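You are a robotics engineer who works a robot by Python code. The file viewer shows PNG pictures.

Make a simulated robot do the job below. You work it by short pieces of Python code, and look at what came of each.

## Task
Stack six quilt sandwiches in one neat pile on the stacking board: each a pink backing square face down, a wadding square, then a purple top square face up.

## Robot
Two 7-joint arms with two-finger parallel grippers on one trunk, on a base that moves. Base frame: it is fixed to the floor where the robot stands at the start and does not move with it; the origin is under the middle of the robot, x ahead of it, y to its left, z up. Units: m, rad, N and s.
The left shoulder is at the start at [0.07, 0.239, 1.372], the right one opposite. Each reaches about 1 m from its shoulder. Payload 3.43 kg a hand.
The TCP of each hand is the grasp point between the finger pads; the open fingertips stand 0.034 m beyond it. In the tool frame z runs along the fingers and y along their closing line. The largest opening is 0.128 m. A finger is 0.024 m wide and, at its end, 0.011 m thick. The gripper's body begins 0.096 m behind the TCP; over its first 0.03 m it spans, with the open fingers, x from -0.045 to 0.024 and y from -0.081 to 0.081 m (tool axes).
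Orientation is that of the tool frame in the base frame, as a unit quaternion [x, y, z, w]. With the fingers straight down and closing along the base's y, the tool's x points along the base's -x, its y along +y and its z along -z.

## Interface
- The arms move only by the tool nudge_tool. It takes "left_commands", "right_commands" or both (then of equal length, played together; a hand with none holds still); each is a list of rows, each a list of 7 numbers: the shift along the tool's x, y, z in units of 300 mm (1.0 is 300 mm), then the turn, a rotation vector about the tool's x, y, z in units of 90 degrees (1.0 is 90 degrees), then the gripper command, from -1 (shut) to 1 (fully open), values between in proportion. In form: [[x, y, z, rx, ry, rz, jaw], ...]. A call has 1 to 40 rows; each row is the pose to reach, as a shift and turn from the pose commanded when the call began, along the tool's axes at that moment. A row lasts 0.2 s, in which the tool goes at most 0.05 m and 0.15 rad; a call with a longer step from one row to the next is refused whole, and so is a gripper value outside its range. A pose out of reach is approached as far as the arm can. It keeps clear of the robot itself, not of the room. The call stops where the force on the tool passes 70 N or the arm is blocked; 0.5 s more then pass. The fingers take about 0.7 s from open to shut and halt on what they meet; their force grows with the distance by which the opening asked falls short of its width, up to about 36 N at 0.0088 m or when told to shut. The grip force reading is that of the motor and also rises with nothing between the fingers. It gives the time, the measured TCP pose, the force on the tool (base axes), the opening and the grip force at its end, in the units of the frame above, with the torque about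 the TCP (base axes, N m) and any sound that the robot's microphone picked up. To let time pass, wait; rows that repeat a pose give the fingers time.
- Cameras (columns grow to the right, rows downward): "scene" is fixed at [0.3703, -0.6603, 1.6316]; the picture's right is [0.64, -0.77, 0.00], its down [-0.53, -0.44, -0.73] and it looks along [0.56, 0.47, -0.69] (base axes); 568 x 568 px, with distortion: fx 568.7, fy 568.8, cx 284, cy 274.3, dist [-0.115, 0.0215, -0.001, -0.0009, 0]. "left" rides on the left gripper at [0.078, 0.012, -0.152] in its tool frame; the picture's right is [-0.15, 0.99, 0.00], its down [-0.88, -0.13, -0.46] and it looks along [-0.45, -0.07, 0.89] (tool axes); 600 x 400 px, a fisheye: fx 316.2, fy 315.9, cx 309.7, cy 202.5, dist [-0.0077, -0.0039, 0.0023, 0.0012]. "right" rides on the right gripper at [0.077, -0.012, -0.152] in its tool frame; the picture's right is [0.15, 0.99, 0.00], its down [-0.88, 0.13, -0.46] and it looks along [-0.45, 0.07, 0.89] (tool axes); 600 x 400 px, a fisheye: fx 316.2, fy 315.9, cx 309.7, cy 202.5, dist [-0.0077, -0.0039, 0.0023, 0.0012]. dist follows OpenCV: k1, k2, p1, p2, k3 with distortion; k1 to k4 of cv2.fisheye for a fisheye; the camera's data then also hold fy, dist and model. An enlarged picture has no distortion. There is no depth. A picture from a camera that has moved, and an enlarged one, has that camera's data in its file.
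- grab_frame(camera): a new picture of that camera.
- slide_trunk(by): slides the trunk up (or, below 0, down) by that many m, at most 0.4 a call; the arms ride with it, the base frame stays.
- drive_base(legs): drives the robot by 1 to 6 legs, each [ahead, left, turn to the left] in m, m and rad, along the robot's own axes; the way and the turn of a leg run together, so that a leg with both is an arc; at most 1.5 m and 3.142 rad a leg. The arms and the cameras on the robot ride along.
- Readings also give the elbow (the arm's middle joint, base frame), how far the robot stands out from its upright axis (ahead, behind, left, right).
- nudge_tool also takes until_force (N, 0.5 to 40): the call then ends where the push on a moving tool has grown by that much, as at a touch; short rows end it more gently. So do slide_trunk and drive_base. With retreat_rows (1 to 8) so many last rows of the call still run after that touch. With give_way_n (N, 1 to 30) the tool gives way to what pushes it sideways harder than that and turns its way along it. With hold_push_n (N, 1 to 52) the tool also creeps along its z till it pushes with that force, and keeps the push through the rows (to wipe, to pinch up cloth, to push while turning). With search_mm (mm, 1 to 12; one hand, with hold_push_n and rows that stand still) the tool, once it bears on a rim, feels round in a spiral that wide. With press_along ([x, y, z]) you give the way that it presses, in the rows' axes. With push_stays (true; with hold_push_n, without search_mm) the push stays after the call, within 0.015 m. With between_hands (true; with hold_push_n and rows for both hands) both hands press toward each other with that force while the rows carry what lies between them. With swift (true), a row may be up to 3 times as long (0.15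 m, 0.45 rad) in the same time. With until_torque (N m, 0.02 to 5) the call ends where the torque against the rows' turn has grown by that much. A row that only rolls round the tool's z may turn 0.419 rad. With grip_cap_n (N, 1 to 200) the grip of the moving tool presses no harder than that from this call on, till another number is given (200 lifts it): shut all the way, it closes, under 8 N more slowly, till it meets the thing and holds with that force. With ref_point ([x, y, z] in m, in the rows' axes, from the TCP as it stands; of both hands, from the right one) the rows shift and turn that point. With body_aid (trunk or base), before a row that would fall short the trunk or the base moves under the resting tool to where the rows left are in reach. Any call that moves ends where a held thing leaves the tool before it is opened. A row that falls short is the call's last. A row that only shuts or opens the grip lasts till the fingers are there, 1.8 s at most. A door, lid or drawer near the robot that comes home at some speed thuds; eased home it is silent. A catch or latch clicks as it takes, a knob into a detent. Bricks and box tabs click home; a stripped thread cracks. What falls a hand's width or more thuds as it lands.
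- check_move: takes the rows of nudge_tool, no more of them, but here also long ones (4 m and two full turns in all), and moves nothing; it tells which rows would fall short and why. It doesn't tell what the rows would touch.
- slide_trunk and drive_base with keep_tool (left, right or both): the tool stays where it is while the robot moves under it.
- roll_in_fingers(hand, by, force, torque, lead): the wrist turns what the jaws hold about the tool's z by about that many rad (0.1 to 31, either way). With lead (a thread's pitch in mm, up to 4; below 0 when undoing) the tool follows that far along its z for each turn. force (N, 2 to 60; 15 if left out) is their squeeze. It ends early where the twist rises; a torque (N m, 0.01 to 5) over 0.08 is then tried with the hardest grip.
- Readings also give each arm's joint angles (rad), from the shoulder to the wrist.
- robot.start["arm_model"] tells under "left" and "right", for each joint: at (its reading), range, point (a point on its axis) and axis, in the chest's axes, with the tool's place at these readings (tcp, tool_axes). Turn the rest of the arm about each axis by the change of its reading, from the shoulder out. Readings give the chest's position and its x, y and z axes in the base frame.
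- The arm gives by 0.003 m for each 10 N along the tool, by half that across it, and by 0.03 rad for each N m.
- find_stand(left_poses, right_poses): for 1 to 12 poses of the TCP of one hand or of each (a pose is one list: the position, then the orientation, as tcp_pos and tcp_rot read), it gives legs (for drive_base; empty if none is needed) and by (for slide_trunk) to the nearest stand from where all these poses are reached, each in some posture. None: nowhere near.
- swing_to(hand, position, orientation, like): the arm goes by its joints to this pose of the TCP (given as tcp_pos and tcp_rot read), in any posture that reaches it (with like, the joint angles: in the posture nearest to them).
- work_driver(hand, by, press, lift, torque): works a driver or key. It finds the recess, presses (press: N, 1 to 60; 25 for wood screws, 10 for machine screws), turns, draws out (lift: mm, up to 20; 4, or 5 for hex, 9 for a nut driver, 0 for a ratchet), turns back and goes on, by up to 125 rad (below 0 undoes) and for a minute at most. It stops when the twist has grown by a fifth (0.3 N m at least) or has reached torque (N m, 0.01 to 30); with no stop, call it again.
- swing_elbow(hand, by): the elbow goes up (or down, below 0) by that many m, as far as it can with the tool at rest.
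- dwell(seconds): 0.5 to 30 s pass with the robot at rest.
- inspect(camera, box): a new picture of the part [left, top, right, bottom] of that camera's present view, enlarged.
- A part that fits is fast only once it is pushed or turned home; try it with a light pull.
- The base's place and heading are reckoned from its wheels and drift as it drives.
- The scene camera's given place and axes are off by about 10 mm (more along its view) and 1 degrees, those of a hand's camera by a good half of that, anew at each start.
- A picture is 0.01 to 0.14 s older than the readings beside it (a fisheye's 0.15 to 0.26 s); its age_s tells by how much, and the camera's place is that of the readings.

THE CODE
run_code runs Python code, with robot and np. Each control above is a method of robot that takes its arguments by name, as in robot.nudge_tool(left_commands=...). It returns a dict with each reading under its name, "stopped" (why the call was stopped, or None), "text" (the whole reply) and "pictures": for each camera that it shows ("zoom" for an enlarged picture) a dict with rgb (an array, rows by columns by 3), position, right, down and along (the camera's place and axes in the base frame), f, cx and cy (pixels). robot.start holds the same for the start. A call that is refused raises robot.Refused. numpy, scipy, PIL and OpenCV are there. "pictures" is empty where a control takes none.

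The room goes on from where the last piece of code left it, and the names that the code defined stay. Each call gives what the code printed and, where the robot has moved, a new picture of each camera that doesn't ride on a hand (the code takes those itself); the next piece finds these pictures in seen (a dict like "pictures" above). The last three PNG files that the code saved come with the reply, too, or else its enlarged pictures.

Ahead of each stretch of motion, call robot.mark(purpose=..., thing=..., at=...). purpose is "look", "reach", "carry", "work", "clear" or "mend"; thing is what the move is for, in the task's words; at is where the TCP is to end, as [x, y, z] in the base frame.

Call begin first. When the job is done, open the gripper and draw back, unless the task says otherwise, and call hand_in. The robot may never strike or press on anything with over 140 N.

Request:
begin()

```text
The code runs in /workdir/runs/start0.
time_s: 0.0
left_tcp_pos: [0.6038, 0.1182, 0.9748]
left_tcp_rot: [0.001, 1.0, 0.001, -0.001]
left_force: [0.7, 0.0, 0.4]
left_torque: [0.04, 0.03, 0.0]
left_width: 0.128
left_gripper_force: 0.0
left_joint angles: [0.768, 0.291, -0.756, 1.672, 0.766, -2.016, 0.857]
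left_elbow: [0.3771, 0.3397, 1.0899]
right_tcp_pos: [0.4525, -0.2612, 1.0888]
right_tcp_rot: [0.0, 1.0, 0.001, 0.0]
right_force: [-0.1, 0.0, 0.0]
right_torque: [0.0, 0.04, -0.02]
right_width: 0.1281
right_gripper_force: 0.0
right_joint angles: [1.03, 0.918, -1.035, 2.302, 1.384, -1.845, 1.272]
right_elbow: [0.3198, -0.5629, 1.2403]
trunk travel left (down, up): [-0.853, 0.087]
robot x, y, heading: [0.0008, 0.0001, -0.002]
stands out: [0.662, 0.299, 0.422, 0.645]
chest position: [0.0045, -0.0016, 1.3729]
chest axes: [[1.0, 0.0, -0.0038], [0.0, 1.0, 0.0009], [0.0038, -0.0009, 1.0]]
at 0 s; pictures: scene
```

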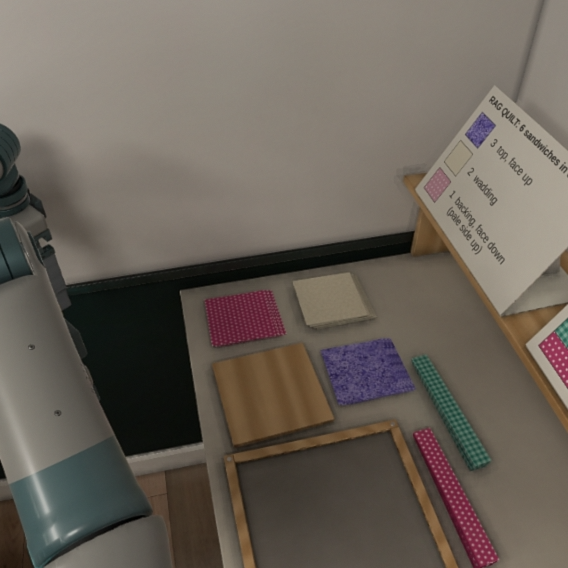

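```python
from PIL import Image
import cv2
print(robot.start.keys())
print(robot.start['arm_model'])
s=robot.start['pictures']['scene']
print({k:v for k,v in s.items() if k!='rgb'})
for c in ['left','right']:
    r=robot.grab_frame(camera=c)
    p=r['pictures'][c]
    print({k:v for k,v in p.items() if k!='rgb'})
    Image.fromarray(p['rgb']).save(f'{c}.png')
r=robot.inspect(camera='scene',box=[180,240,440,500])
Image.fromarray(r['pictures']['zoom']['rgb']).save('z.png')
print({k:v for k,v in r['pictures']['zoom'].items() if k!='rgb'})
```

```text
dict_keys(['stopped', 'text', 'time_s', 'left_tcp_pos', 'left_tcp_rot', 'left_force', 'left_torque', 'left_width', 'left_gripper_force', 'left_joint angles', 'left_elbow', 'right_tcp_pos', 'right_tcp_rot', 'right_force', 'right_torque', 'right_width', 'right_gripper_force', 'right_joint angles', 'right_elbow', 'trunk travel left (down, up)', 'robot x, y, heading', 'stands out', 'chest position', 'chest axes', 'pictures', 'arm_model'])
{'left': {'at': [0.76829, 0.29199, -0.75538, 1.6722, 0.7669, -2.01568, 0.85748], 'range': [[-1.15192, 2.96706], [-0.40143, 2.56563], [-2.56563, 2.56563], [0.03491, 2.51327], [-2.86234, 2.86234], [-2.00713, 2.00713], [-3.00197, 3.00197]], 'point': [[0.0647, 0.1645, 0.0005], [0.0647, 0.2406, 0.0004], [0.1506, 0.2776, -0.0878], [0.3725, 0.3423, -0.2816], [0.4597, 0.276, -0.2559], [0.5944, 0.1199, -0.1564], [0.5947, 0.1199, -0.2114]], 'axis': [[0.0, -1.0, 0.0009], [0.7164, 0.0006, 0.6977], [-0.6682, -0.2873, 0.6863], [-0.3449, -0.6977, -0.6279], [-0.5883, 0.6819, -0.4347], [-0.7559, -0.6547, -0.0042], [-0.0062, 0.0008, 1.0]], 'slides': [False, False, False, False, False, False, False], 'tcp': [0.5958, 0.1197, -0.3924], 'tool_axes': [[-1.0, -0.0004, -0.0062], [-0.0004, 1.0, -0.0008], [0.0062, -0.0008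, -1.0]]}, 'right': {'at': [1.02992, 0.91804, -1.03463, 2.30279, 1.38492, -1.84499, 1.27182], 'range': [[-1.15192, 2.96706], [-0.40143, 2.56563], [-2.56563, 2.56563], [0.03491, 2.51327], [-2.86234, 2.86234], [-2.00713, 2.00713], [-3.00197, 3.00197]], 'point': [[0.0647, -0.1621, 0.0008], [0.0647, -0.2382, 0.0008], [0.1318, -0.3404, -0.039], [0.316, -0.5616, -0.1291], [0.3775, -0.4705, -0.1052], [0.4421, -0.26, -0.0426], [0.4425, -0.26, -0.0976]], 'axis': [[0.0, -1.0, 0.0009], [-0.5116, -0.0008, -0.8592], [0.5219, -0.7947, -0.31], [0.0912, -0.3094, 0.9465], [0.2821, 0.9196, 0.2734], [0.9554, -0.2951, 0.0068], [0.0073, 0.0006, -1.0]], 'slides': [False, False, False, False, False, False, False], 'tcp': [0.4438, -0.2599, -0.2786], 'tool_axes': [[-1.0, 0.0005, -0.0073], [0.0005, 1.0, 0.0006], [0.0073, 0.0006, -1.0]]}}
{'position': array([ 0.3703, -0.6603,  1.6316]), 'right': array([ 0.6433, -0.7656,  0.    ]), 'down': array([-0.5263, -0.4421, -0.7263]), 'along': array([ 0.5561,  0.4672, -0.6873]), 'f': 568.7, 'cx': 284.0, 'cy': 274.3, 'fy': 568.8, 'dist': array([-0.115 ,  0.0215, -0.001 , -0.0009,  0.    ]), 'model': 'radial', 'age_s': 0.039}
{'position': array([0.5272, 0.1287, 1.1271]), 'right': array([1.462e-01, 9.893e-01, 9.000e-04]), 'down': array([ 0.881 , -0.1306,  0.4546]), 'along': array([ 0.4498, -0.0657, -0.8906]), 'f': 316.2, 'cx': 309.7, 'cy': 202.5, 'fy': 315.9, 'dist': array([-0.0077, -0.0039,  0.0023,  0.0012]), 'model': 'fisheye', 'age_s': 0.226}
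{'position': array([ 0.3757, -0.2738,  1.2431]), 'right': array([-0.1474,  0.9891,  0.0046]), 'down': array([0.8803, 0.1291, 0.4565]), 'along': array([ 0.4509,  0.0713, -0.8897]), 'f': 316.2, 'cx': 309.7, 'cy': 202.5, 'fy': 315.9, 'dist': array([-0.0077, -0.0039,  0.0023,  0.0012]), 'model': 'fisheye', 'age_s': 0.216}
{'position': array([ 0.3703, -0.6603,  1.6316]), 'right': array([ 0.6433, -0.7656,  0.    ]), 'down': array([-0.5263, -0.4421, -0.7263]), 'along': array([ 0.5561,  0.4672, -0.6873]), 'f': 1209.6, 'cx': 226.1, 'cy': 73.5, 'age_s': 0.039}
at 0 s; pictures: left.png, right.png, z.png
```

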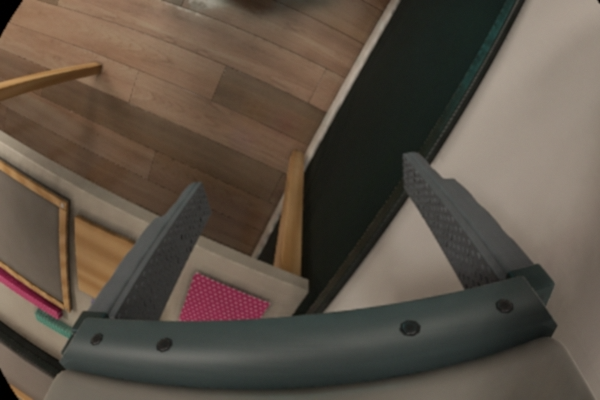

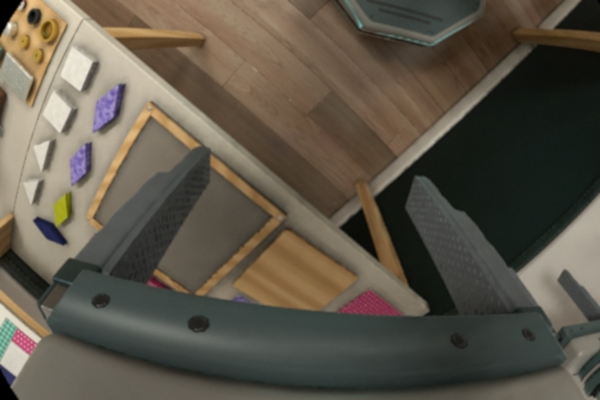

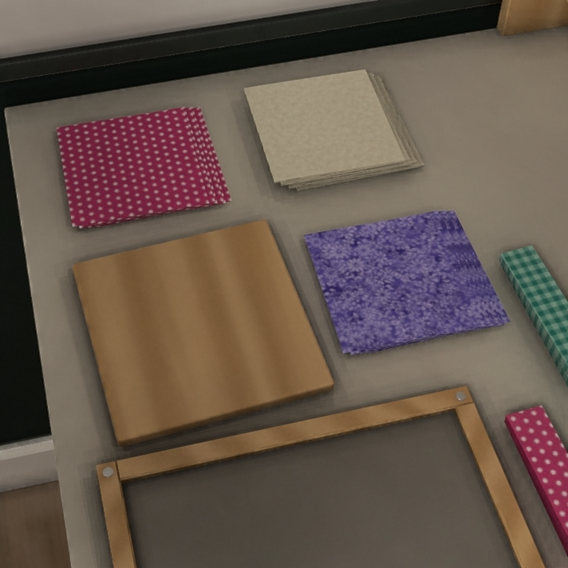

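```python
Z={}
def zoom(cam,box,name):
    r=robot.inspect(camera=cam,box=box)
    p=r['pictures']['zoom']; Z[name]=p
    Image.fromarray(p['rgb']).save(name+'.png')
    return p
zoom('scene',[195,270,295,370],'pink')
zoom('scene',[283,255,383,355],'wad')
zoom('scene',[315,320,420,425],'purp')
```

```text
at 0 s; pictures: pink.png, wad.png, purp.png
```

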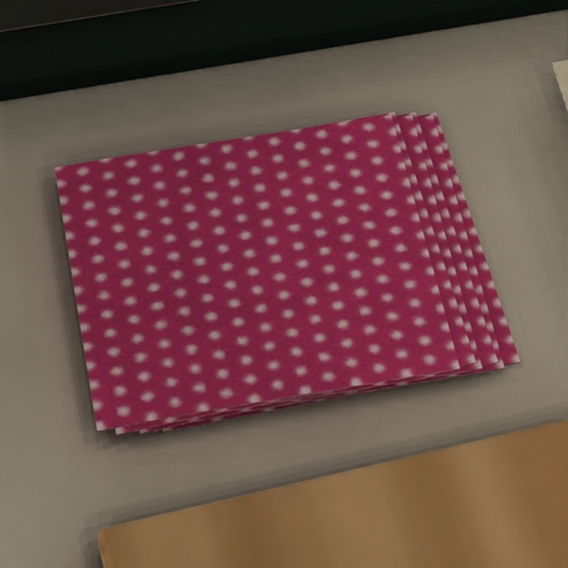

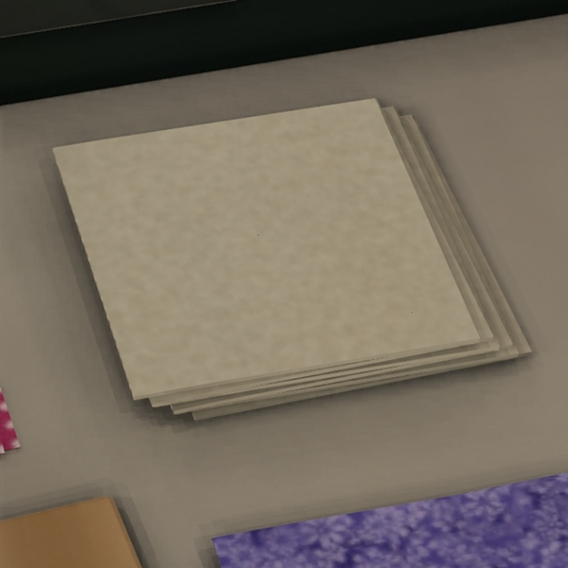

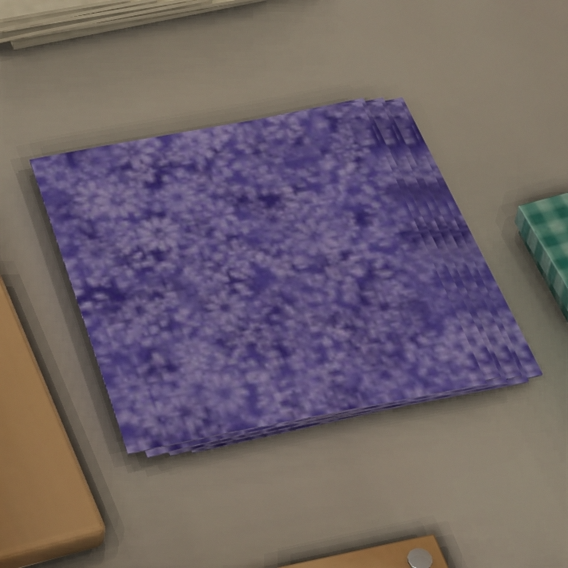

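```python
zoom('scene',[400,80,568,320],'card')
zoom('scene',[205,325,345,465],'board')
zoom('scene',[440,280,568,440],'card2')
```

```text
at 0 s; pictures: card.png, board.png, card2.png
```

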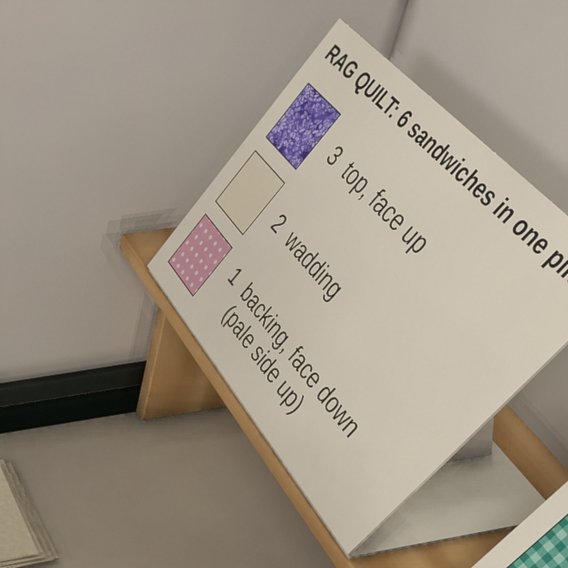

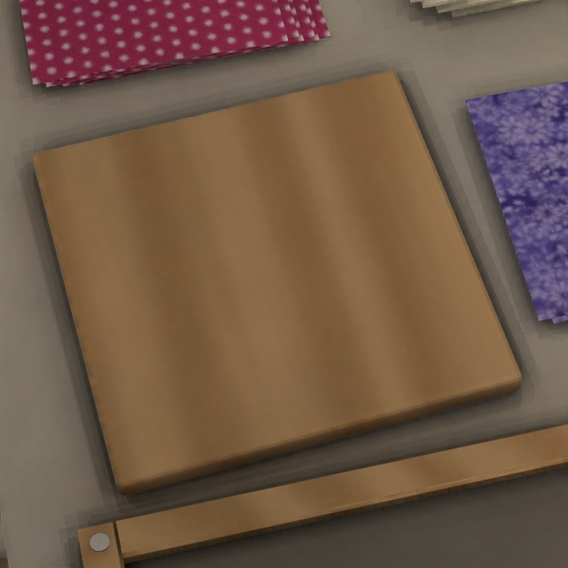

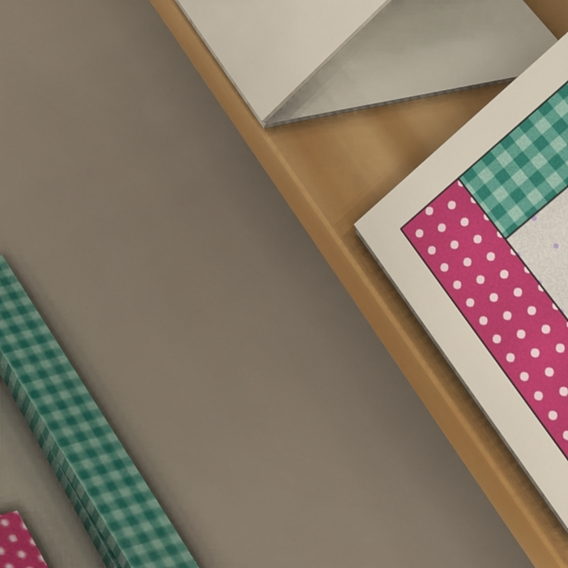

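```python
zoom('right',[225,215,405,335],'r1')
zoom('left',[165,250,315,350],'l1')
zoom('left',[0,150,180,330],'l2')
for n in ['r1','l1','l2','pink','board']:
    print(n,{k:v for k,v in Z[n].items() if k!='rgb'},Z[n]['rgb'].shape)
```

```text
r1 {'position': array([ 0.3757, -0.2738,  1.2431]), 'right': array([-0.1474,  0.9891,  0.0046]), 'down': array([0.8803, 0.1291, 0.4565]), 'along': array([ 0.4509,  0.0713, -0.8897]), 'f': 959.2, 'cx': 280.9, 'cy': 58.9, 'age_s': 0.216} (600, 600, 3)
l1 {'position': array([0.5272, 0.1287, 1.1271]), 'right': array([1.462e-01, 9.893e-01, 9.000e-04]), 'down': array([ 0.881 , -0.1306,  0.4546]), 'along': array([ 0.4498, -0.0657, -0.8906]), 'f': 1076.9, 'cx': 580.1, 'cy': -77.9, 'age_s': 0.226} (600, 600, 3)
l2 {'position': array([0.5272, 0.1287, 1.1271]), 'right': array([1.462e-01, 9.893e-01, 9.000e-04]), 'down': array([ 0.881 , -0.1306,  0.4546]), 'along': array([ 0.4498, -0.0657, -0.8906]), 'f': 482.1, 'cx': 810.9, 'cy': 195.7, 'age_s': 0.226} (600, 600, 3)
pink {'position': array([ 0.3703, -0.6603,  1.6316]), 'right': array([ 0.6433, -0.7656,  0.    ]), 'down': array([-0.5263, -0.4421, -0.7263]), 'along': array([ 0.5561,  0.4672, -0.6873]), 'f': 3212.6, 'cx': 505.4, 'cy': 24.1, 'age_s': 0.039} (568, 568, 3)
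board {'position': array([ 0.3703, -0.6603,  1.6316]), 'right': array([ 0.6433, -0.7656,  0.    ]), 'down': array([-0.5263, -0.4421, -0.7263]), 'along': array([ 0.5561,  0.4672, -0.6873]), 'f': 2257.8, 'cx': 320.0, 'cy': -201.5, 'age_s': 0.039} (568, 568, 3)
at 0 s; pictures: r1.png, l1.png, l2.png
```

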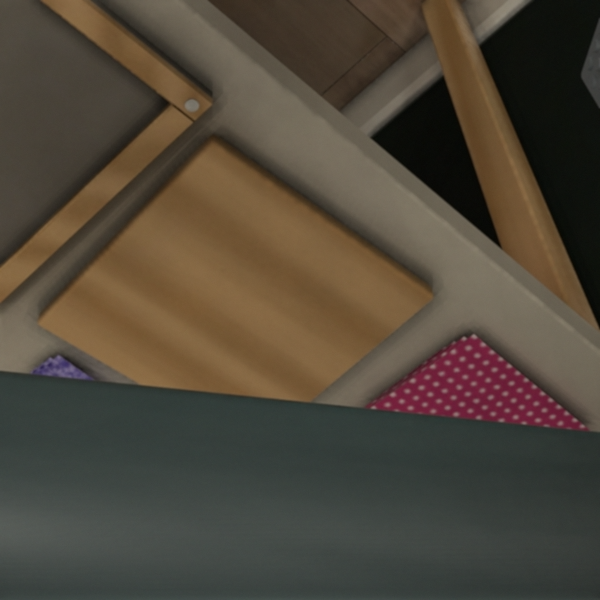

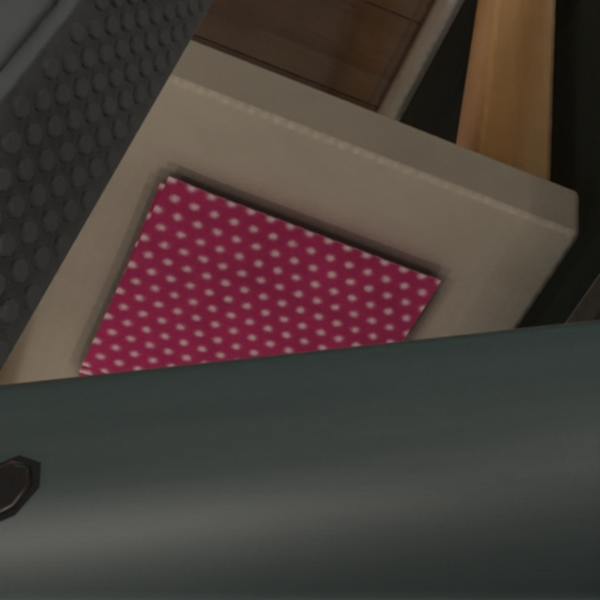

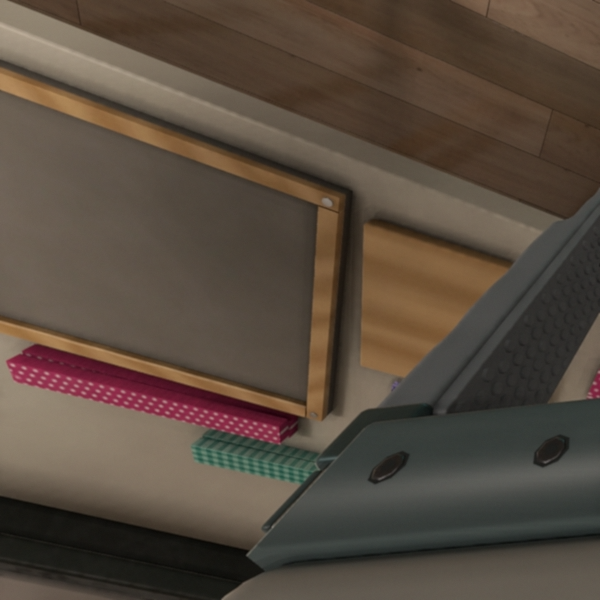

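```python
from scipy.spatial.transform import Rotation as Rot
np.set_printoptions(precision=4,suppress=True,linewidth=150)
def ray(p,u,v):
    f=p['f']; fy=p.get('fy',f)
    m=p.get('model')
    if m is None:
        x,y=(u-p['cx'])/f,(v-p['cy'])/fy
    else:
        K=np.array([[f,0,p['cx']],[0,fy,p['cy']],[0,0,1.]])
        pt=np.array([[[u,v]]],float)
        if m=='fisheye': x,y=cv2.fisheye.undistortPoints(pt,K,np.array(p['dist'],float))[0,0]
        else: x,y=cv2.undistortPoints(pt,K,np.array(p['dist'],float))[0,0]
    d=x*np.array(p['right'])+y*np.array(p['down'])+np.array(p['along'])
    return np.array(p['position'],float),d/np.linalg.norm(d)
def proj(p,X):
    X=np.atleast_2d(X)-p['position']
    c=np.stack([X@p['right'],X@p['down'],X@p['along']],1)
    f=p['f']; fy=p.get('fy',f); m=p.get('model')
    K=np.array([[f,0,p['cx']],[0,fy,p['cy']],[0,0,1.]])
    if m is None: return np.stack([f*c[:,0]/c[:,2]+p['cx'],fy*c[:,1]/c[:,2]+p['cy']],1)
    if m=='fisheye': return cv2.fisheye.projectPoints(c[None],np.zeros(3),np.zeros(3),K,np.array(p['dist'],float))[0][0]
    return cv2.projectPoints(c,np.zeros(3),np.zeros(3),K,np.array(p['dist'],float))[0][:,0]
def onz(p,u,v,z):
    o,d=ray(p,u,v); return o+d*(z-o[2])/d[2]
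def tri(obs):
    A=np.zeros((3,3));b=np.zeros(3);rs=[]
    for p,u,v in obs:
        o,d=ray(p,u,v);M=np.eye(3)-np.outer(d,d);A+=M;b+=M@o;rs.append((o,M))
    X=np.linalg.solve(A,b)
    return X,[round(float(np.linalg.norm(M@(X-o))),4) for o,M in rs]
print('pink near-right',tri([(Z['pink'],97,429),(Z['r1'],474,334),(Z['l1'],169,177)]))
print('pink near-right hands',tri([(Z['r1'],474,334),(Z['l1'],169,177)]))
print('pink near-left',tri([(Z['pink'],55,167),(Z['l1'],441,281)]))
print('board near-right',tri([(Z['board'],118,485),(Z['r1'],215,139),(Z['l2'],366,223)]))
print('board near-right hands',tri([(Z['r1'],215,139),(Z['l2'],366,223)]))
print('board near-left',tri([(Z['board'],34,156),(Z['r1'],434,296)]))
print('board far-right',tri([(Z['board'],521,376),(Z['r1'],39,322),(Z['l2'],361,370)]))
print('nail',tri([(Z['board'],99.5,542),(Z['r1'],192,105),(Z['l2'],327,202)]))
print('nail hands',tri([(Z['r1'],192,105),(Z['l2'],327,202)]))
```

```text
pink near-right (array([ 0.8132, -0.0879,  0.7613]), [0.0131, 0.0129, 0.0067])
pink near-right hands (array([ 0.7951, -0.0834,  0.7748]), [0.0024, 0.0024])
pink near-left (array([0.9009, 0.0099, 0.7556]), [0.0071, 0.0071])
board near-right (array([ 0.6817, -0.2743,  0.7683]), [0.0113, 0.0108, 0.0057])
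board near-right hands (array([ 0.671 , -0.2665,  0.7781]), [0.003, 0.003])
board near-left (array([ 0.8185, -0.0942,  0.7113]), [0.0008, 0.0008])
board far-right (array([ 0.8372, -0.3727,  0.7684]), [0.008, 0.0115, 0.006])
nail (array([ 0.6565, -0.2891,  0.7739]), [0.0108, 0.0097, 0.0056])
nail hands (array([ 0.6471, -0.2817,  0.7829]), [0.0023, 0.0023])
at 0 s; pictures: none, as the robot has not moved
```

```python
def quad(p,pts,z):
    P=np.array([onz(p,u,v,z) for u,v in pts]); 
    L=[np.linalg.norm(P[i]-P[(i+1)%len(P)]) for i in range(len(P))]
    A=[np.degrees(np.arctan2(*(P[(i+1)%len(P)]-P[i])[[1,0]])) for i in range(len(P))]
    print(P,np.array(L),np.array(A),P.mean(0)); return P
for z in [0.76,0.775]:
    print('z',z)
    quad(Z['pink'],[(55,167),(97,429),(459,368),(385,114)],z)
    quad(Z['wad'],[(53,148),(134,398),(480,342),(376,99)],z)
    quad(Z['purp'],[(30,159),(127,452),(490,385),(356,100)],z)
    quad(Z['board'],[(34,156),(118,485),(521,376),(397,71)],z)
    quad(Z['l1'],[(441,281),(169,177),(80,368)],z)
    quad(Z['r1'],[(434,296),(215,139),(39,322)],z)
def crop(name,box,k,out):
    im=Image.fromarray(Z[name]['rgb']).crop(box); im.resize((im.width*k,im.height*k),Image.BICUBIC).save(out)
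crop('pink',(370,280,540,410),5,'a.png');crop('wad',(400,290,550,390),6,'b.png');crop('wad',(110,360,260,440),6,'c.png')
```

```text
z 0.76
[[ 0.9063  0.0118  0.76  ]
 [ 0.8269 -0.0909  0.76  ]
 [ 0.9291 -0.1694  0.76  ]
 [ 1.0074 -0.0647  0.76  ]] [0.1298 0.1288 0.1307 0.1268] [-127.7128  -37.5127   53.1704  142.9022] [ 0.9174 -0.0783  0.76  ]
[[ 1.0707 -0.0961  0.76  ]
 [ 0.9894 -0.2008  0.76  ]
 [ 1.0925 -0.281   0.76  ]
 [ 1.1746 -0.1764  0.76  ]] [0.1325 0.1307 0.133  0.1314] [-127.8462  -37.8986   51.8546  142.3055] [ 1.0818 -0.1886  0.76  ]
[[ 0.9565 -0.2613  0.76  ]
 [ 0.8768 -0.3634  0.76  ]
 [ 0.9795 -0.4435  0.76  ]
 [ 1.058  -0.338   0.76  ]] [0.1295 0.1302 0.1314 0.1272] [-127.951   -37.9553   53.3392  142.9004] [ 0.9677 -0.3515  0.76  ]
[[ 0.7954 -0.1234  0.76  ]
 [ 0.6952 -0.2752  0.76  ]
 [ 0.8482 -0.3748  0.76  ]
 [ 0.949  -0.2242  0.76  ]] [0.1818 0.1826 0.1812 0.1837] [-123.4324  -33.0686   56.2221  146.7321] [ 0.822  -0.2494  0.76  ]
[[ 0.887   0.011   0.76  ]
 [ 0.8096 -0.0936  0.76  ]
 [ 0.9172 -0.1738  0.76  ]] [0.1301 0.1343 0.1873] [-126.5276  -36.7088   99.287 ] [ 0.8713 -0.0855  0.76  ]
[[ 0.7772 -0.1113  0.76  ]
 [ 0.6788 -0.2658  0.76  ]
 [ 0.836  -0.3639  0.76  ]] [0.1831 0.1853 0.2593] [-122.4746  -31.9609  103.1162] [ 0.764 -0.247  0.76 ]
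z 0.775
[[ 0.897   0.0002  0.775 ]
 [ 0.819  -0.1007  0.775 ]
 [ 0.9195 -0.1778  0.775 ]
 [ 0.9965 -0.075   0.775 ]] [0.1275 0.1266 0.1285 0.1247] [-127.7128  -37.5127   53.1704  142.9022] [ 0.908  -0.0883  0.775 ]
[[ 1.0586 -0.1058  0.775 ]
 [ 0.9787 -0.2087  0.775 ]
 [ 1.08   -0.2876  0.775 ]
 [ 1.1608 -0.1848  0.775 ]] [0.1303 0.1284 0.1307 0.1291] [-127.8462  -37.8986   51.8546  142.3055] [ 1.0695 -0.1967  0.775 ]
[[ 0.9464 -0.2681  0.775 ]
 [ 0.8681 -0.3685  0.775 ]
 [ 0.969  -0.4472  0.775 ]
 [ 1.0461 -0.3436  0.775 ]] [0.1273 0.128  0.1292 0.1251] [-127.951   -37.9553   53.3392  142.9004] [ 0.9574 -0.3569  0.775 ]
[[ 0.7881 -0.1327  0.775 ]
 [ 0.6896 -0.2818  0.775 ]
 [ 0.84   -0.3797  0.775 ]
 [ 0.939  -0.2317  0.775 ]] [0.1787 0.1795 0.1781 0.1806] [-123.4324  -33.0686   56.2221  146.7321] [ 0.8142 -0.2565  0.775 ]
[[ 0.8723  0.0158  0.775 ]
 [ 0.798  -0.0845  0.775 ]
 [ 0.9013 -0.1615  0.775 ]] [0.1248 0.1288 0.1796] [-126.5276  -36.7088   99.287 ] [ 0.8572 -0.0767  0.775 ]
[[ 0.7647 -0.1163  0.775 ]
 [ 0.6694 -0.266   0.775 ]
 [ 0.8217 -0.3611  0.775 ]] [0.1775 0.1795 0.2513] [-122.4746  -31.9609  103.1162] [ 0.7519 -0.2478  0.775 ]
at 0 s; pictures: a.png, b.png, c.png
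```

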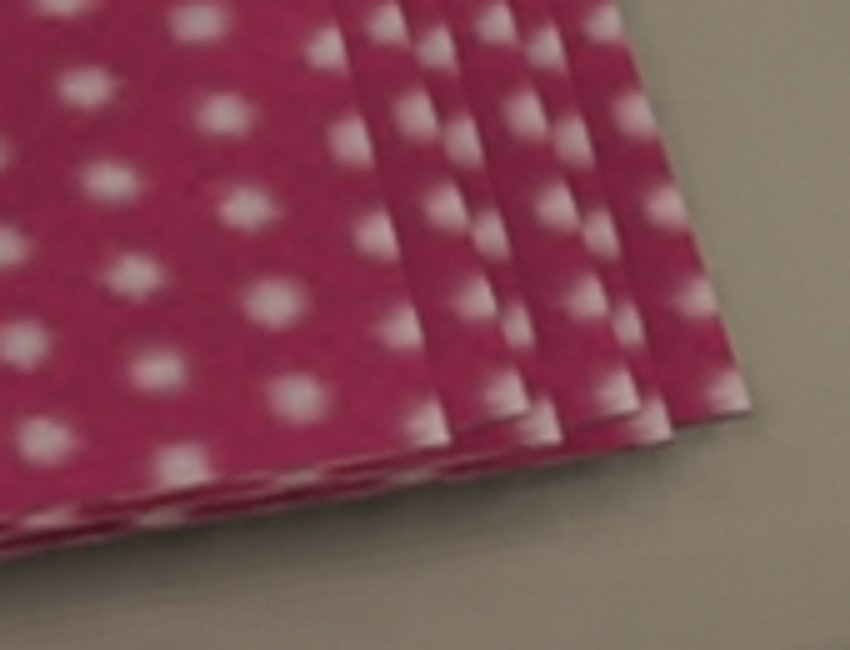

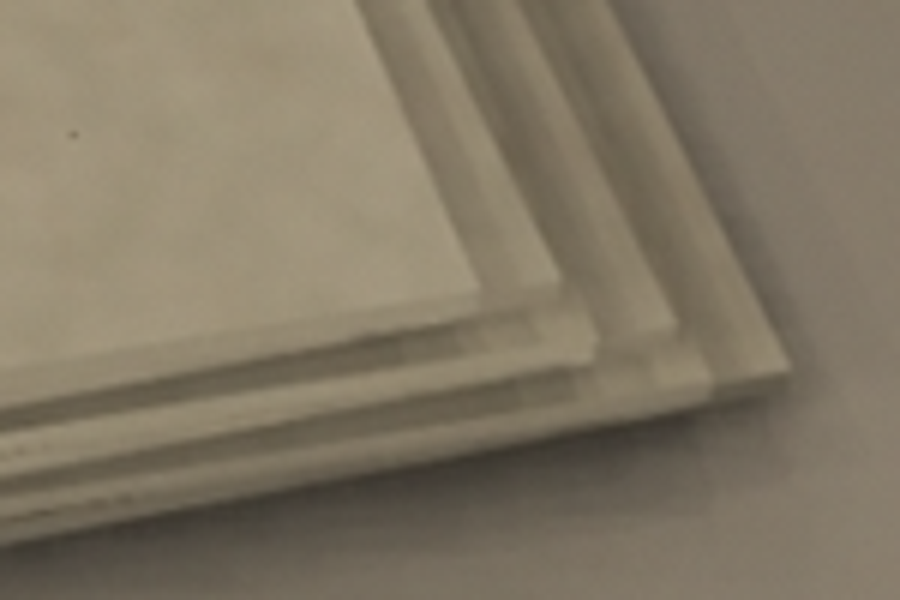

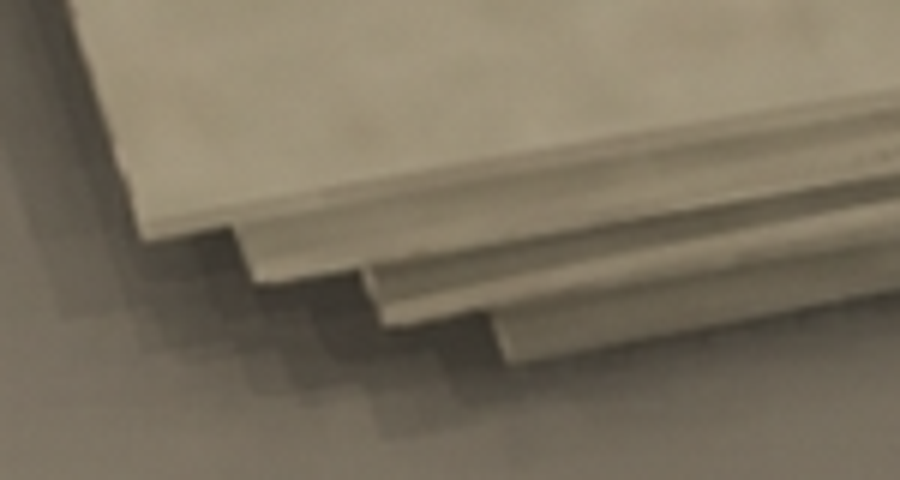

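```python
th=np.radians(-37.0)
U=np.array([np.cos(th),np.sin(th),0]);V=np.array([-np.sin(th),np.cos(th),0]);W=np.array([0,0,1.])
def uv(X): X=np.array(X); return np.stack([X@U,X@V,X[...,2]],-1)
def xyz(u,v,z): return u*U+v*V+z*W
pl=robot.grab_frame(camera='left')['pictures']['left'];pr=robot.grab_frame(camera='right')['pictures']['right'];ps=robot.grab_frame(camera='scene')['pictures']['scene']
print('wall foot L',[uv(onz(pl,*q,0)) for q in [(385,8),(306,150),(254,255)]])
print('wall foot R',[uv(onz(pr,*q,0)) for q in [(565,3),(440,130),(333,217)]])
print('wall foot S',[uv(onz(ps,*q,0)) for q in [(135,475),(203,463)]])
print('table front L',[uv(onz(pl,*q,0.76)) for q in [(0,140),(130,215),(307,288)]])
print('table front R',[uv(onz(pr,*q,0.76)) for q in [(100,32),(330,232),(427,310)]])
print('table S',[uv(onz(ps,*q,0.76)) for q in [(180,291),(218,560),(410,254),(448,251)]])
print('shelf',[uv(onz(ps,*q,0.90)) for q in [(403,178),(500,318),(560,412)]])
print('legs',[uv(onz(pr,*q,0)) for q in [(360,185),(203,40),(515,36)]],[uv(onz(pl,*q,0)) for q in [(296,155),(100,68)]])
for n,pts in dict(pink=[(55,167),(97,429),(459,368),(385,114)],wad=[(53,148),(134,398),(480,342),(376,99)],purp=[(30,159),(127,452),(490,385),(356,100)],board=[(34,156),(118,485),(521,376),(397,71)]).items():
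    print(n,uv(np.array([onz(Z[n],*q,0.775) for q in pts])).tolist())
print(robot.find_stand(left_poses=[list(xyz(u,v,0.80))+list((Rot.from_euler('z',th)*Rot.from_quat([0,1,0,0])).as_quat()) for u,v in [(0.77,0.47),(0.96,0.48),(0.97,0.29),(0.79,0.28)]])['text'])
zoom('right',[400,0,600,200],'r2');zoom('scene',[0,200,284,484],'s2')
```

```text
wall foot L [array([0.0618, 0.5635, 0.    ]), array([0.662 , 0.5791, 0.    ]), array([1.1989, 0.6038, 0.    ])]
wall foot R [array([-0.702 ,  0.5585,  0.    ]), array([0.2702, 0.6084, 0.    ]), array([0.8847, 0.5933, 0.    ])]
wall foot S [array([0.4288, 0.5991, 0.    ]), array([0.6408, 0.5959, 0.    ])]
table front L [array([ 0.6616, -0.0334,  0.76  ]), array([0.6558, 0.2827, 0.76  ]), array([0.6414, 0.578 , 0.76  ])]
table front R [array([ 0.6619, -0.2948,  0.76  ]), array([0.6531, 0.2545, 0.76  ]), array([0.6402, 0.5797, 0.76  ])]
table S [array([0.668 , 0.5923, 0.76  ]), array([0.6656, 0.0124, 0.76  ]), array([1.2016, 0.5942, 0.76  ]), array([1.2942, 0.5841, 0.76  ])]
shelf [array([1.2061, 0.7017, 0.9   ]), array([1.2122, 0.2543, 0.9   ]), array([1.2103, 0.0542, 0.9   ])]
legs [array([0.6928, 0.5587, 0.    ]), array([ 0.704 , -0.3351, -0.    ]), array([-0.3004,  0.513 ,  0.    ])] [array([0.6972, 0.5555, 0.    ]), array([ 0.7178, -0.3357,  0.    ])]
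pink [[0.7162861963229944, 0.5400140399235432, 0.775], [0.7146996388445366, 0.41248302223204864, 0.7750000000000001], [0.8413182025653139, 0.41134991852689895, 0.7749999999999999], [0.8409361003633783, 0.5398012477057437, 0.775]]
wad [[0.9091599216848758, 0.5525765110952011, 0.775], [0.9072361632445097, 0.42233562664184615, 0.775], [1.0356293570482045, 0.4203218919416216, 0.775], [1.0382424198458307, 0.5510117124917209, 0.775]]
purp [[0.9171981223064354, 0.3554084366531197, 0.775], [0.9150856932174148, 0.228146348825363, 0.7749999999999999], [1.0430179916986204, 0.22601320353123489, 0.775], [1.0422532671882847, 0.3551911045029441, 0.7750000000000001]]
board [[0.7092185138964455, 0.36830438967350093, 0.775], [0.7203375586370251, 0.18996222581616976, 0.775], [0.8993985719555837, 0.20226804376376054, 0.775], [0.8893899279360039, 0.38005693416244135, 0.775]]
legs: [[0.525, -0.225, 0.0]]
by: 0.0
at 0 s; pictures: scene, r2.png, s2.png
```

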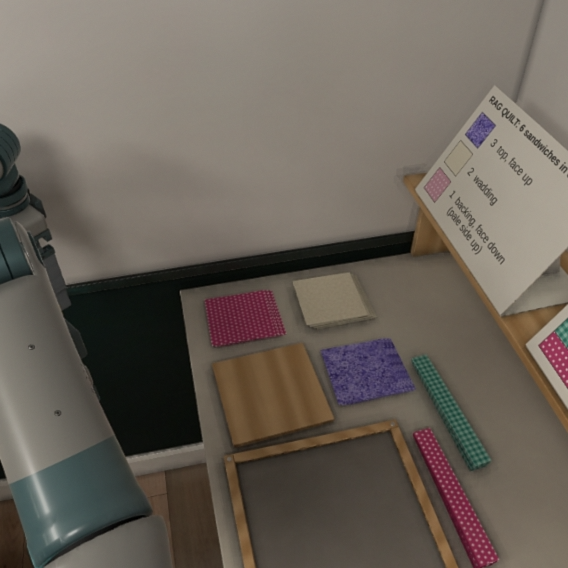

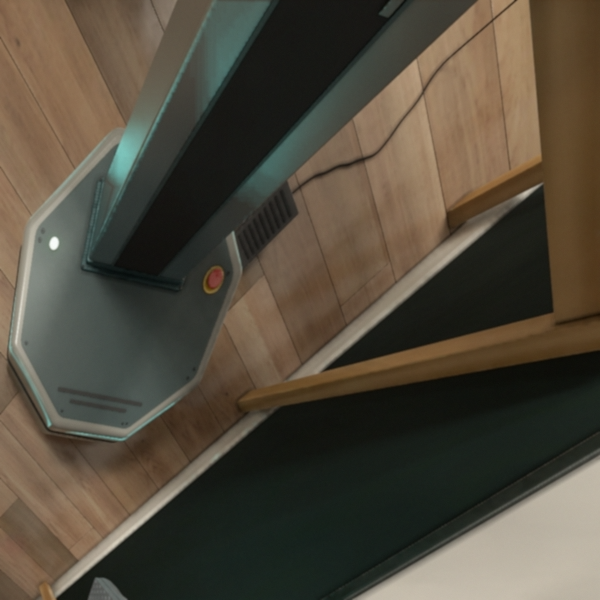

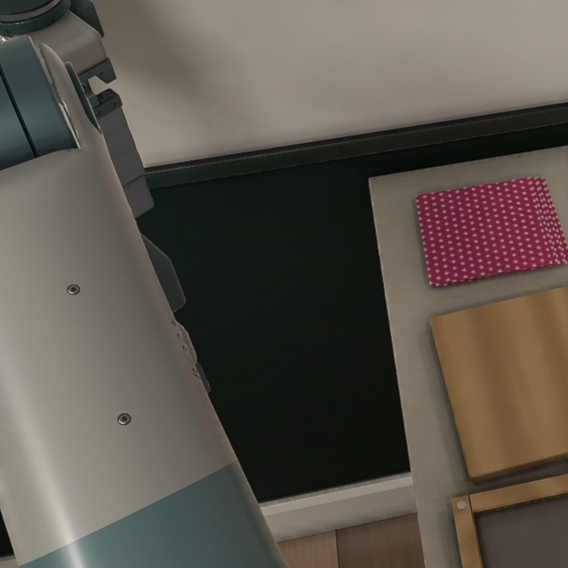

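```python
AM=robot.start['arm_model']
def fk(hand,q,full=False):
    m=AM[hand];R=np.eye(3);t=np.zeros(3);pts=[]
    for i in range(7):
        p=np.array(m['point'][i]);a=np.array(m['axis'][i]);a=a/np.linalg.norm(a)
        pts.append(R@p+t)
        Ri=Rot.from_rotvec(a*(q[i]-m['at'][i])).as_matrix()
        t=t+R@(p-Ri@p);R=R@Ri
    P=R@np.array(m['tcp'])+t;Rt=R@np.array(m['tool_axes']).T
    return (P,Rt,np.array(pts)) if full else (P,Rt)
P,Rt,pts=fk('left',AM['left']['at'],True)
print(np.linalg.norm(pts[3]-pts[1]),np.linalg.norm(pts[5]-pts[3]),np.linalg.norm(P-pts[5]))
for q4 in [0.035,0.3,0.6,1,1.5,2,2.5]:
    q=np.array(AM['left']['at']);q[3]=q4;_,_,pp=fk('left',q,True);print(q4,np.linalg.norm(pp[5]-pp[1]))
zoom('right',[0,0,130,200],'r3');zoom('right',[0,200,130,400],'r4');zoom('left',[0,250,100,400],'l3')
```

```text
0.4296600167574358 0.33819581605927657 0.23600423725009687
0.035 0.7660579369323564
0.3 0.7663271894886027
0.6 0.7506619352842782
1 0.7040815583880792
1.5 0.6075362540420444
2 0.47466080227401675
2.5 0.31550783949722455
at 0 s; pictures: r3.png, r4.png, l3.png
```

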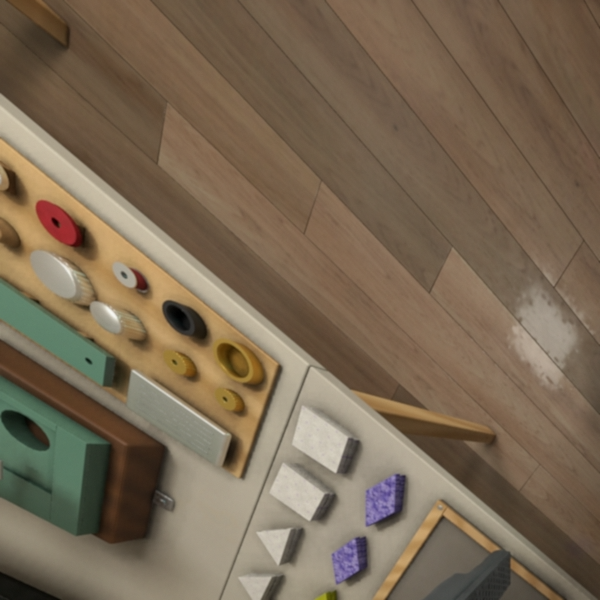

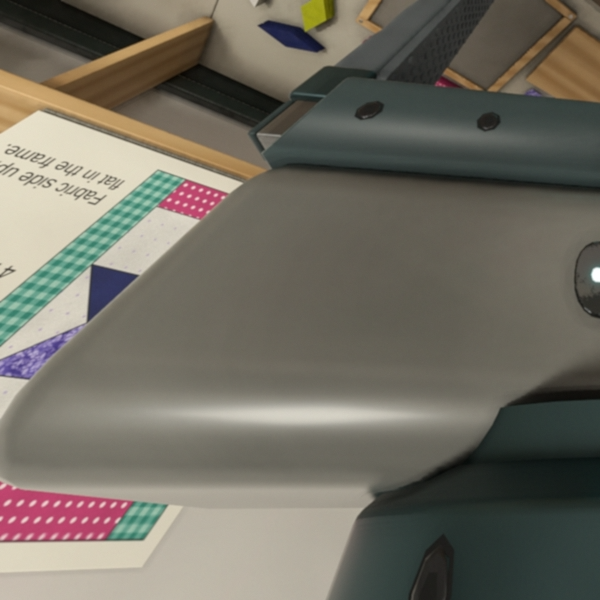

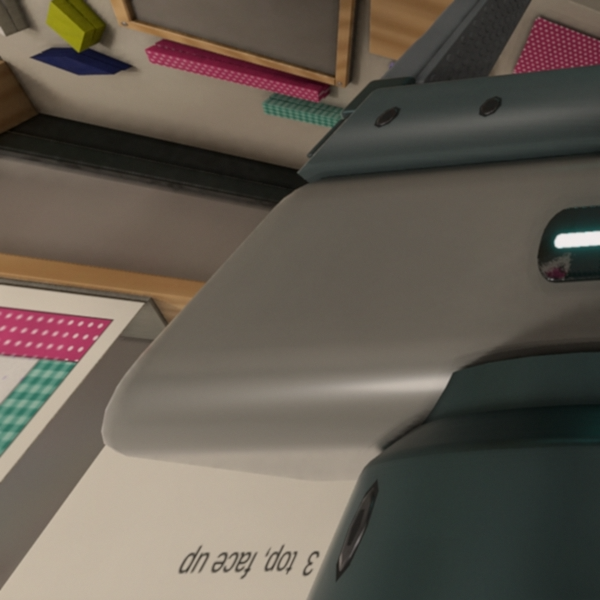

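```python
tgt=xyz(0.34,-0.04,0)[:2];turn=th+0.002
d=Rot.from_euler('z',-turn/2+0.002).apply([*tgt,0])[:2]/np.sinc(turn/2/np.pi)
print(d,turn)
robot.mark(purpose='reach',thing='pink backing square',at=list(xyz(0.94,0.08,0.975)))
r=robot.drive_base(legs=[[float(d[0]),float(d[1]),float(turn)]])
print(r['text']);S=r
pl=robot.grab_frame(camera='left')['pictures']['left'];Image.fromarray(pl['rgb']).save('left.png')
pr=robot.grab_frame(camera='right')['pictures']['right'];Image.fromarray(pr['rgb']).save('right.png')
```

```text
[ 0.3153 -0.1481] -0.6437718232379019
time_s: 2.9
left_tcp_pos: [0.8124, -0.488, 0.9754]
left_tcp_rot: [0.306, 0.952, 0.002, -0.002]
left_force: [0.7, -0.1, -0.1]
left_torque: [0.03, 0.01, -0.06]
left_width: 0.128
left_gripper_force: 0.0
left_joint angles: [0.77, 0.291, -0.756, 1.67, 0.766, -2.018, 0.857]
left_elbow: [0.7565, -0.1774, 1.0876]
right_tcp_pos: [0.4688, -0.7096, 1.089]
right_tcp_rot: [0.307, 0.952, 0.002, 0.0]
right_force: [-0.5, -1.3, 0.3]
right_torque: [0.01, 0.04, 0.01]
right_width: 0.1281
right_gripper_force: 0.2
right_joint angles: [1.03, 0.918, -1.035, 2.3, 1.386, -1.845, 1.271]
right_elbow: [0.1848, -0.876, 1.238]
trunk travel left (down, up): [-0.853, 0.087]
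robot x, y, heading: [0.2529, -0.2334, -0.62]
stands out: [0.662, 0.299, 0.421, 0.645]
chest position: [0.2564, -0.2378, 1.3721]
chest axes: [[0.813, -0.5822, -0.0043], [0.5822, 0.813, 0.0012], [0.0028, -0.0035, 1.0]]
at 3 s; pictures: scene, left.png, right.png
```

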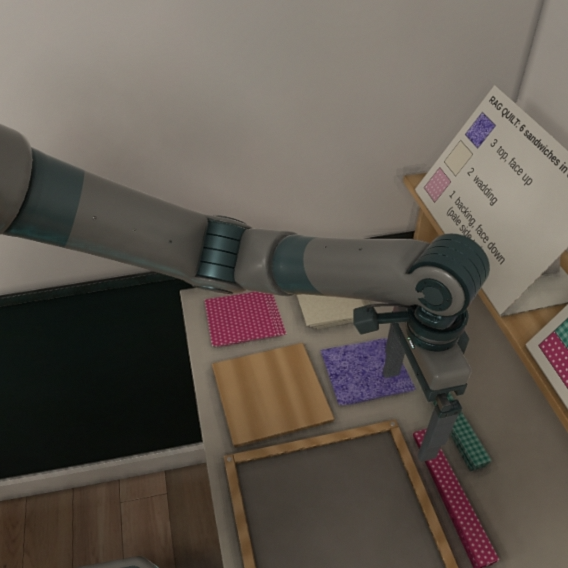

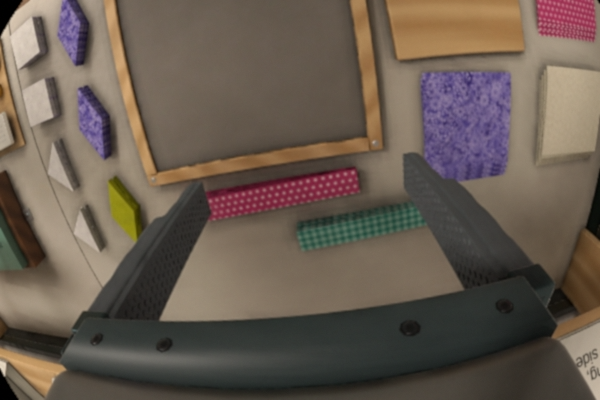

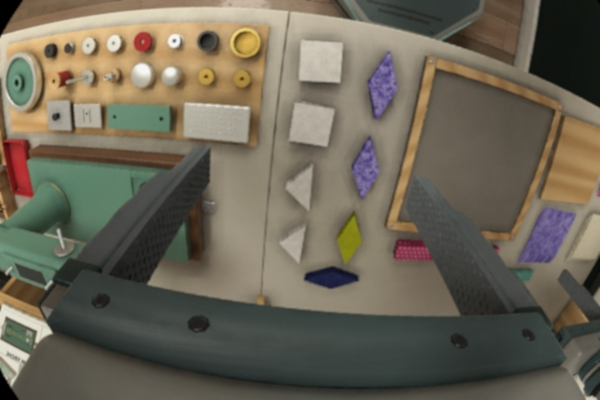

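```python
zoom('left',[405,60,530,185],'lp');zoom('left',[500,60,600,175],'lw');zoom('left',[500,0,600,70],'lk')
PL1=pl;PR1=pr
```

```text
at 3 s; pictures: lp.png, lw.png, lk.png
```

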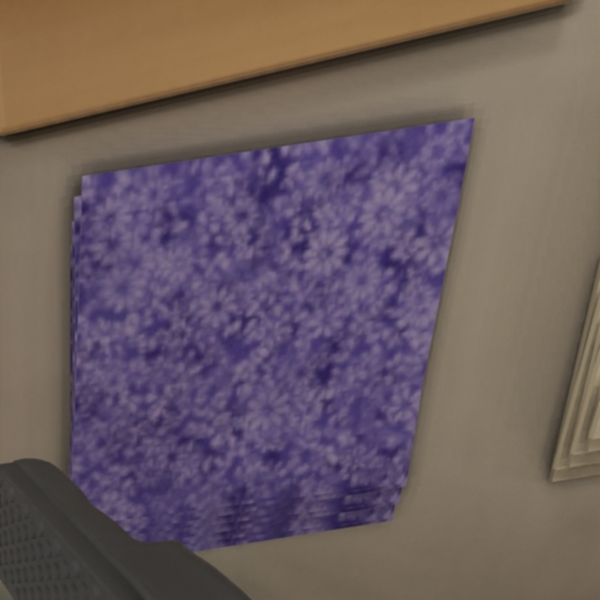

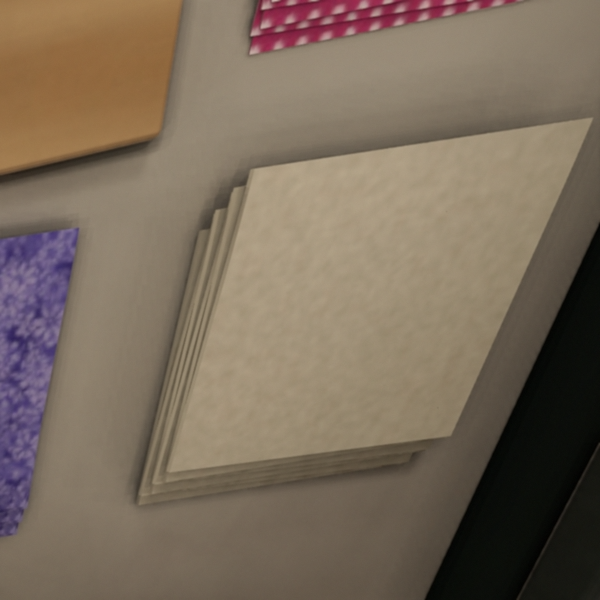

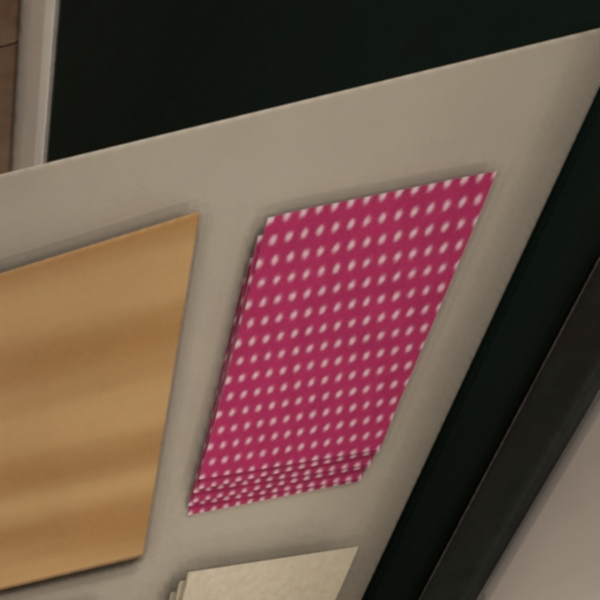

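```python
from scipy.spatial.transform import Slerp
from scipy.ndimage import gaussian_filter1d
def pose(hand='left'): return np.array(S[hand+'_tcp_pos']),Rot.from_quat(S[hand+'_tcp_rot'])
JAW={'left':0.128,'right':0.128}
def jaw(w): return float(np.clip(w/0.064-1,-1,1))
def ori(yaw=90,pitch=0,roll=0):
    # yaw 0: tool x toward the robot; pitch>0: fingers lean to point away (+u); roll>0: fingers point to the left (+v)
    return Rot.from_rotvec(-V*np.radians(pitch))*Rot.from_rotvec(U*np.radians(roll))*Rot.from_euler('z',th+np.radians(yaw))*Rot.from_quat([0,1,0,0])
def dense(hand,wps,v=0.045,w=0.135,sm=0.5,ease=True,start=None):
    p0,R0=pose(hand) if start is None else start
    Ps=[p0]+[np.array(x[0],float) for x in wps];Rs=[R0]+[x[1] for x in wps];Js=[JAW[hand]]+[x[2] for x in wps]
    T=[0]
    for i in range(len(wps)):
        vi=wps[i][3] if len(wps[i])>3 else v
        T.append(T[-1]+max(np.linalg.norm(Ps[i+1]-Ps[i])/vi,(Rs[i].inv()*Rs[i+1]).magnitude()/w,0.3))
    T=np.array(T);dt=0.02;pad=(0.7 if ease else 0.0)
    tt=np.arange(-3,T[-1]+3,dt);tc=np.clip(tt,0,T[-1])
    P=np.stack([np.interp(tc,T,np.array(Ps)[:,k]) for k in range(3)],1);J=np.interp(tc,T,Js)
    Q=Slerp(T,Rot.concatenate(Rs))(tc).as_quat()
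    for i in range(1,len(Q)):
        if Q[i]@Q[i-1]<0:Q[i]*=-1
    if sm>0: P=gaussian_filter1d(P,sm/dt,axis=0,mode='nearest');Q=gaussian_filter1d(Q,sm/dt,axis=0,mode='nearest')
    n=int(np.ceil(T[-1]+2*pad-1e-6));ts=np.linspace(-pad,T[-1]+pad,n+1)[1:]
    idx=np.clip(np.round((ts+3)/dt).astype(int),0,len(tt)-1)
    out=[(P[i],Rot.from_quat(Q[i]),J[i]) for i in idx];out[-1]=(Ps[-1],Rs[-1],Js[-1])
    return out
def torows(hand,seq):
    p0,R0=pose(hand)
    return [[*map(float,R0.inv().apply(p-p0)/0.3),*map(float,(R0.inv()*R).as_rotvec()/(np.pi/2)),jaw(j)] for p,R,j in seq]
def rep(hand='left'):
    p,R=pose(hand)
    print(hand,'t',S['time_s'],'stop',S['stopped'],'tcp',uv(p),'z-axis',uv(R.apply([0,0,1])),'y',uv(R.apply([0,1,0])),'F',uv(np.array(S[hand+'_force'])),'w',S[hand+'_width'],'g',S[hand+'_gripper_force'],'elbow',uv(np.array(S[hand+'_elbow'])),'q',S[hand+'_joint angles'],[(k,S[k]) for k in S if 'sound' in k or 'heard' in k])
LOG=[]
def play(hand,seq,quiet=False,**kw):
    global S
    rows=torows(hand,seq)
    r=robot.nudge_tool(**{hand+'_commands':rows},**kw)
    S=r;JAW[hand]=seq[-1][2];LOG.append({k:v for k,v in r.items() if k!='pictures'})
    if not quiet: rep(hand)
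    return r
def go(wps,hand='left',v=0.045,w=0.135,sm=0.5,ease=True,quiet=False,**kw):
    return play(hand,dense(hand,wps,v,w,sm,ease),quiet,**kw)
def chk(wps,hand='left',**k):
    print(robot.check_move(**{hand+'_commands':torows(hand,dense(hand,wps,**k))})['text'])
PICS={}
def snap(name,cam='left',save=True):
    p=robot.grab_frame(camera=cam)['pictures'][cam];p['tcp']=pose('left' if cam=='scene' else cam);PICS[name]=p
    if save: Image.fromarray(p['rgb']).save(name+'.png')
    return p
wps=[(xyz(0.76,0.47,0.885),ori(90),0.05)]
chk(wps)
robot.mark(purpose='reach',thing='pink backing square',at=list(wps[-1][0]))
r=go(wps);print(r['text']);print(r['pictures'].keys())
snap('h1')
```

```text
every row is in reach
left t 6.2 stop stopped in row 10 (left hand): the arm was blocked; the commanded pose is now the measured one tcp [0.8253 0.3302 0.9159] z-axis [ 0.0004 -0.0085 -1.    ] y [-0.8456  0.5339 -0.0048] F [ 0.0185  0.64   -0.8   ] w 0.0653 g 0.1 elbow [0.5455 0.5226 1.1214] q [0.431, 0.866, -0.628, 1.958, 0.958, -1.723, 1.693] []
time_s: 6.2
left_tcp_pos: [0.8578, -0.233, 0.9159]
left_tcp_rot: [-0.18, 0.984, -0.003, -0.003]
left_force: [0.4, 0.5, -0.8]
left_torque: [0.0, 0.01, 0.03]
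left_width: 0.0653
left_gripper_force: 0.1
left_joint angles: [0.431, 0.866, -0.628, 1.958, 0.958, -1.723, 1.693]
left_elbow: [0.7502, 0.0891, 1.1214]
right_tcp_pos: [0.4668, -0.7073, 1.0898]
right_tcp_rot: [0.307, 0.952, 0.001, 0.0]
right_force: [0.2, -0.3, -1.1]
right_torque: [0.0, 0.01, 0.0]
right_width: 0.1281
right_gripper_force: 0.0
right_joint angles: [1.028, 0.918, -1.035, 2.299, 1.384, -1.843, 1.269]
right_elbow: [0.1836, -0.8794, 1.2436]
left joints allow a turn about the tool's z of: [4.887, -1.571]
the left forearm leant on something, up to 58 N
trunk travel left (down, up): [-0.853, 0.087]
robot x, y, heading: [0.253, -0.2337, -0.624]
stands out: [0.56, 0.299, 0.642, 0.644]
chest position: [0.2571, -0.2346, 1.3723]
chest axes: [[0.8115, -0.5844, -0.0031], [0.5844, 0.8115, 0.0002], [0.0024, -0.002, 1.0]]
hardest press of base, trunk or arm so far: 33 N
stops so far: 1
stopped in row 10 (left hand): the arm was blocked; the commanded pose is now the measured one
dict_keys([])
at 6 s; hardest press of base, trunk or arm so far: 33 N; pictures: scene, h1.png
```

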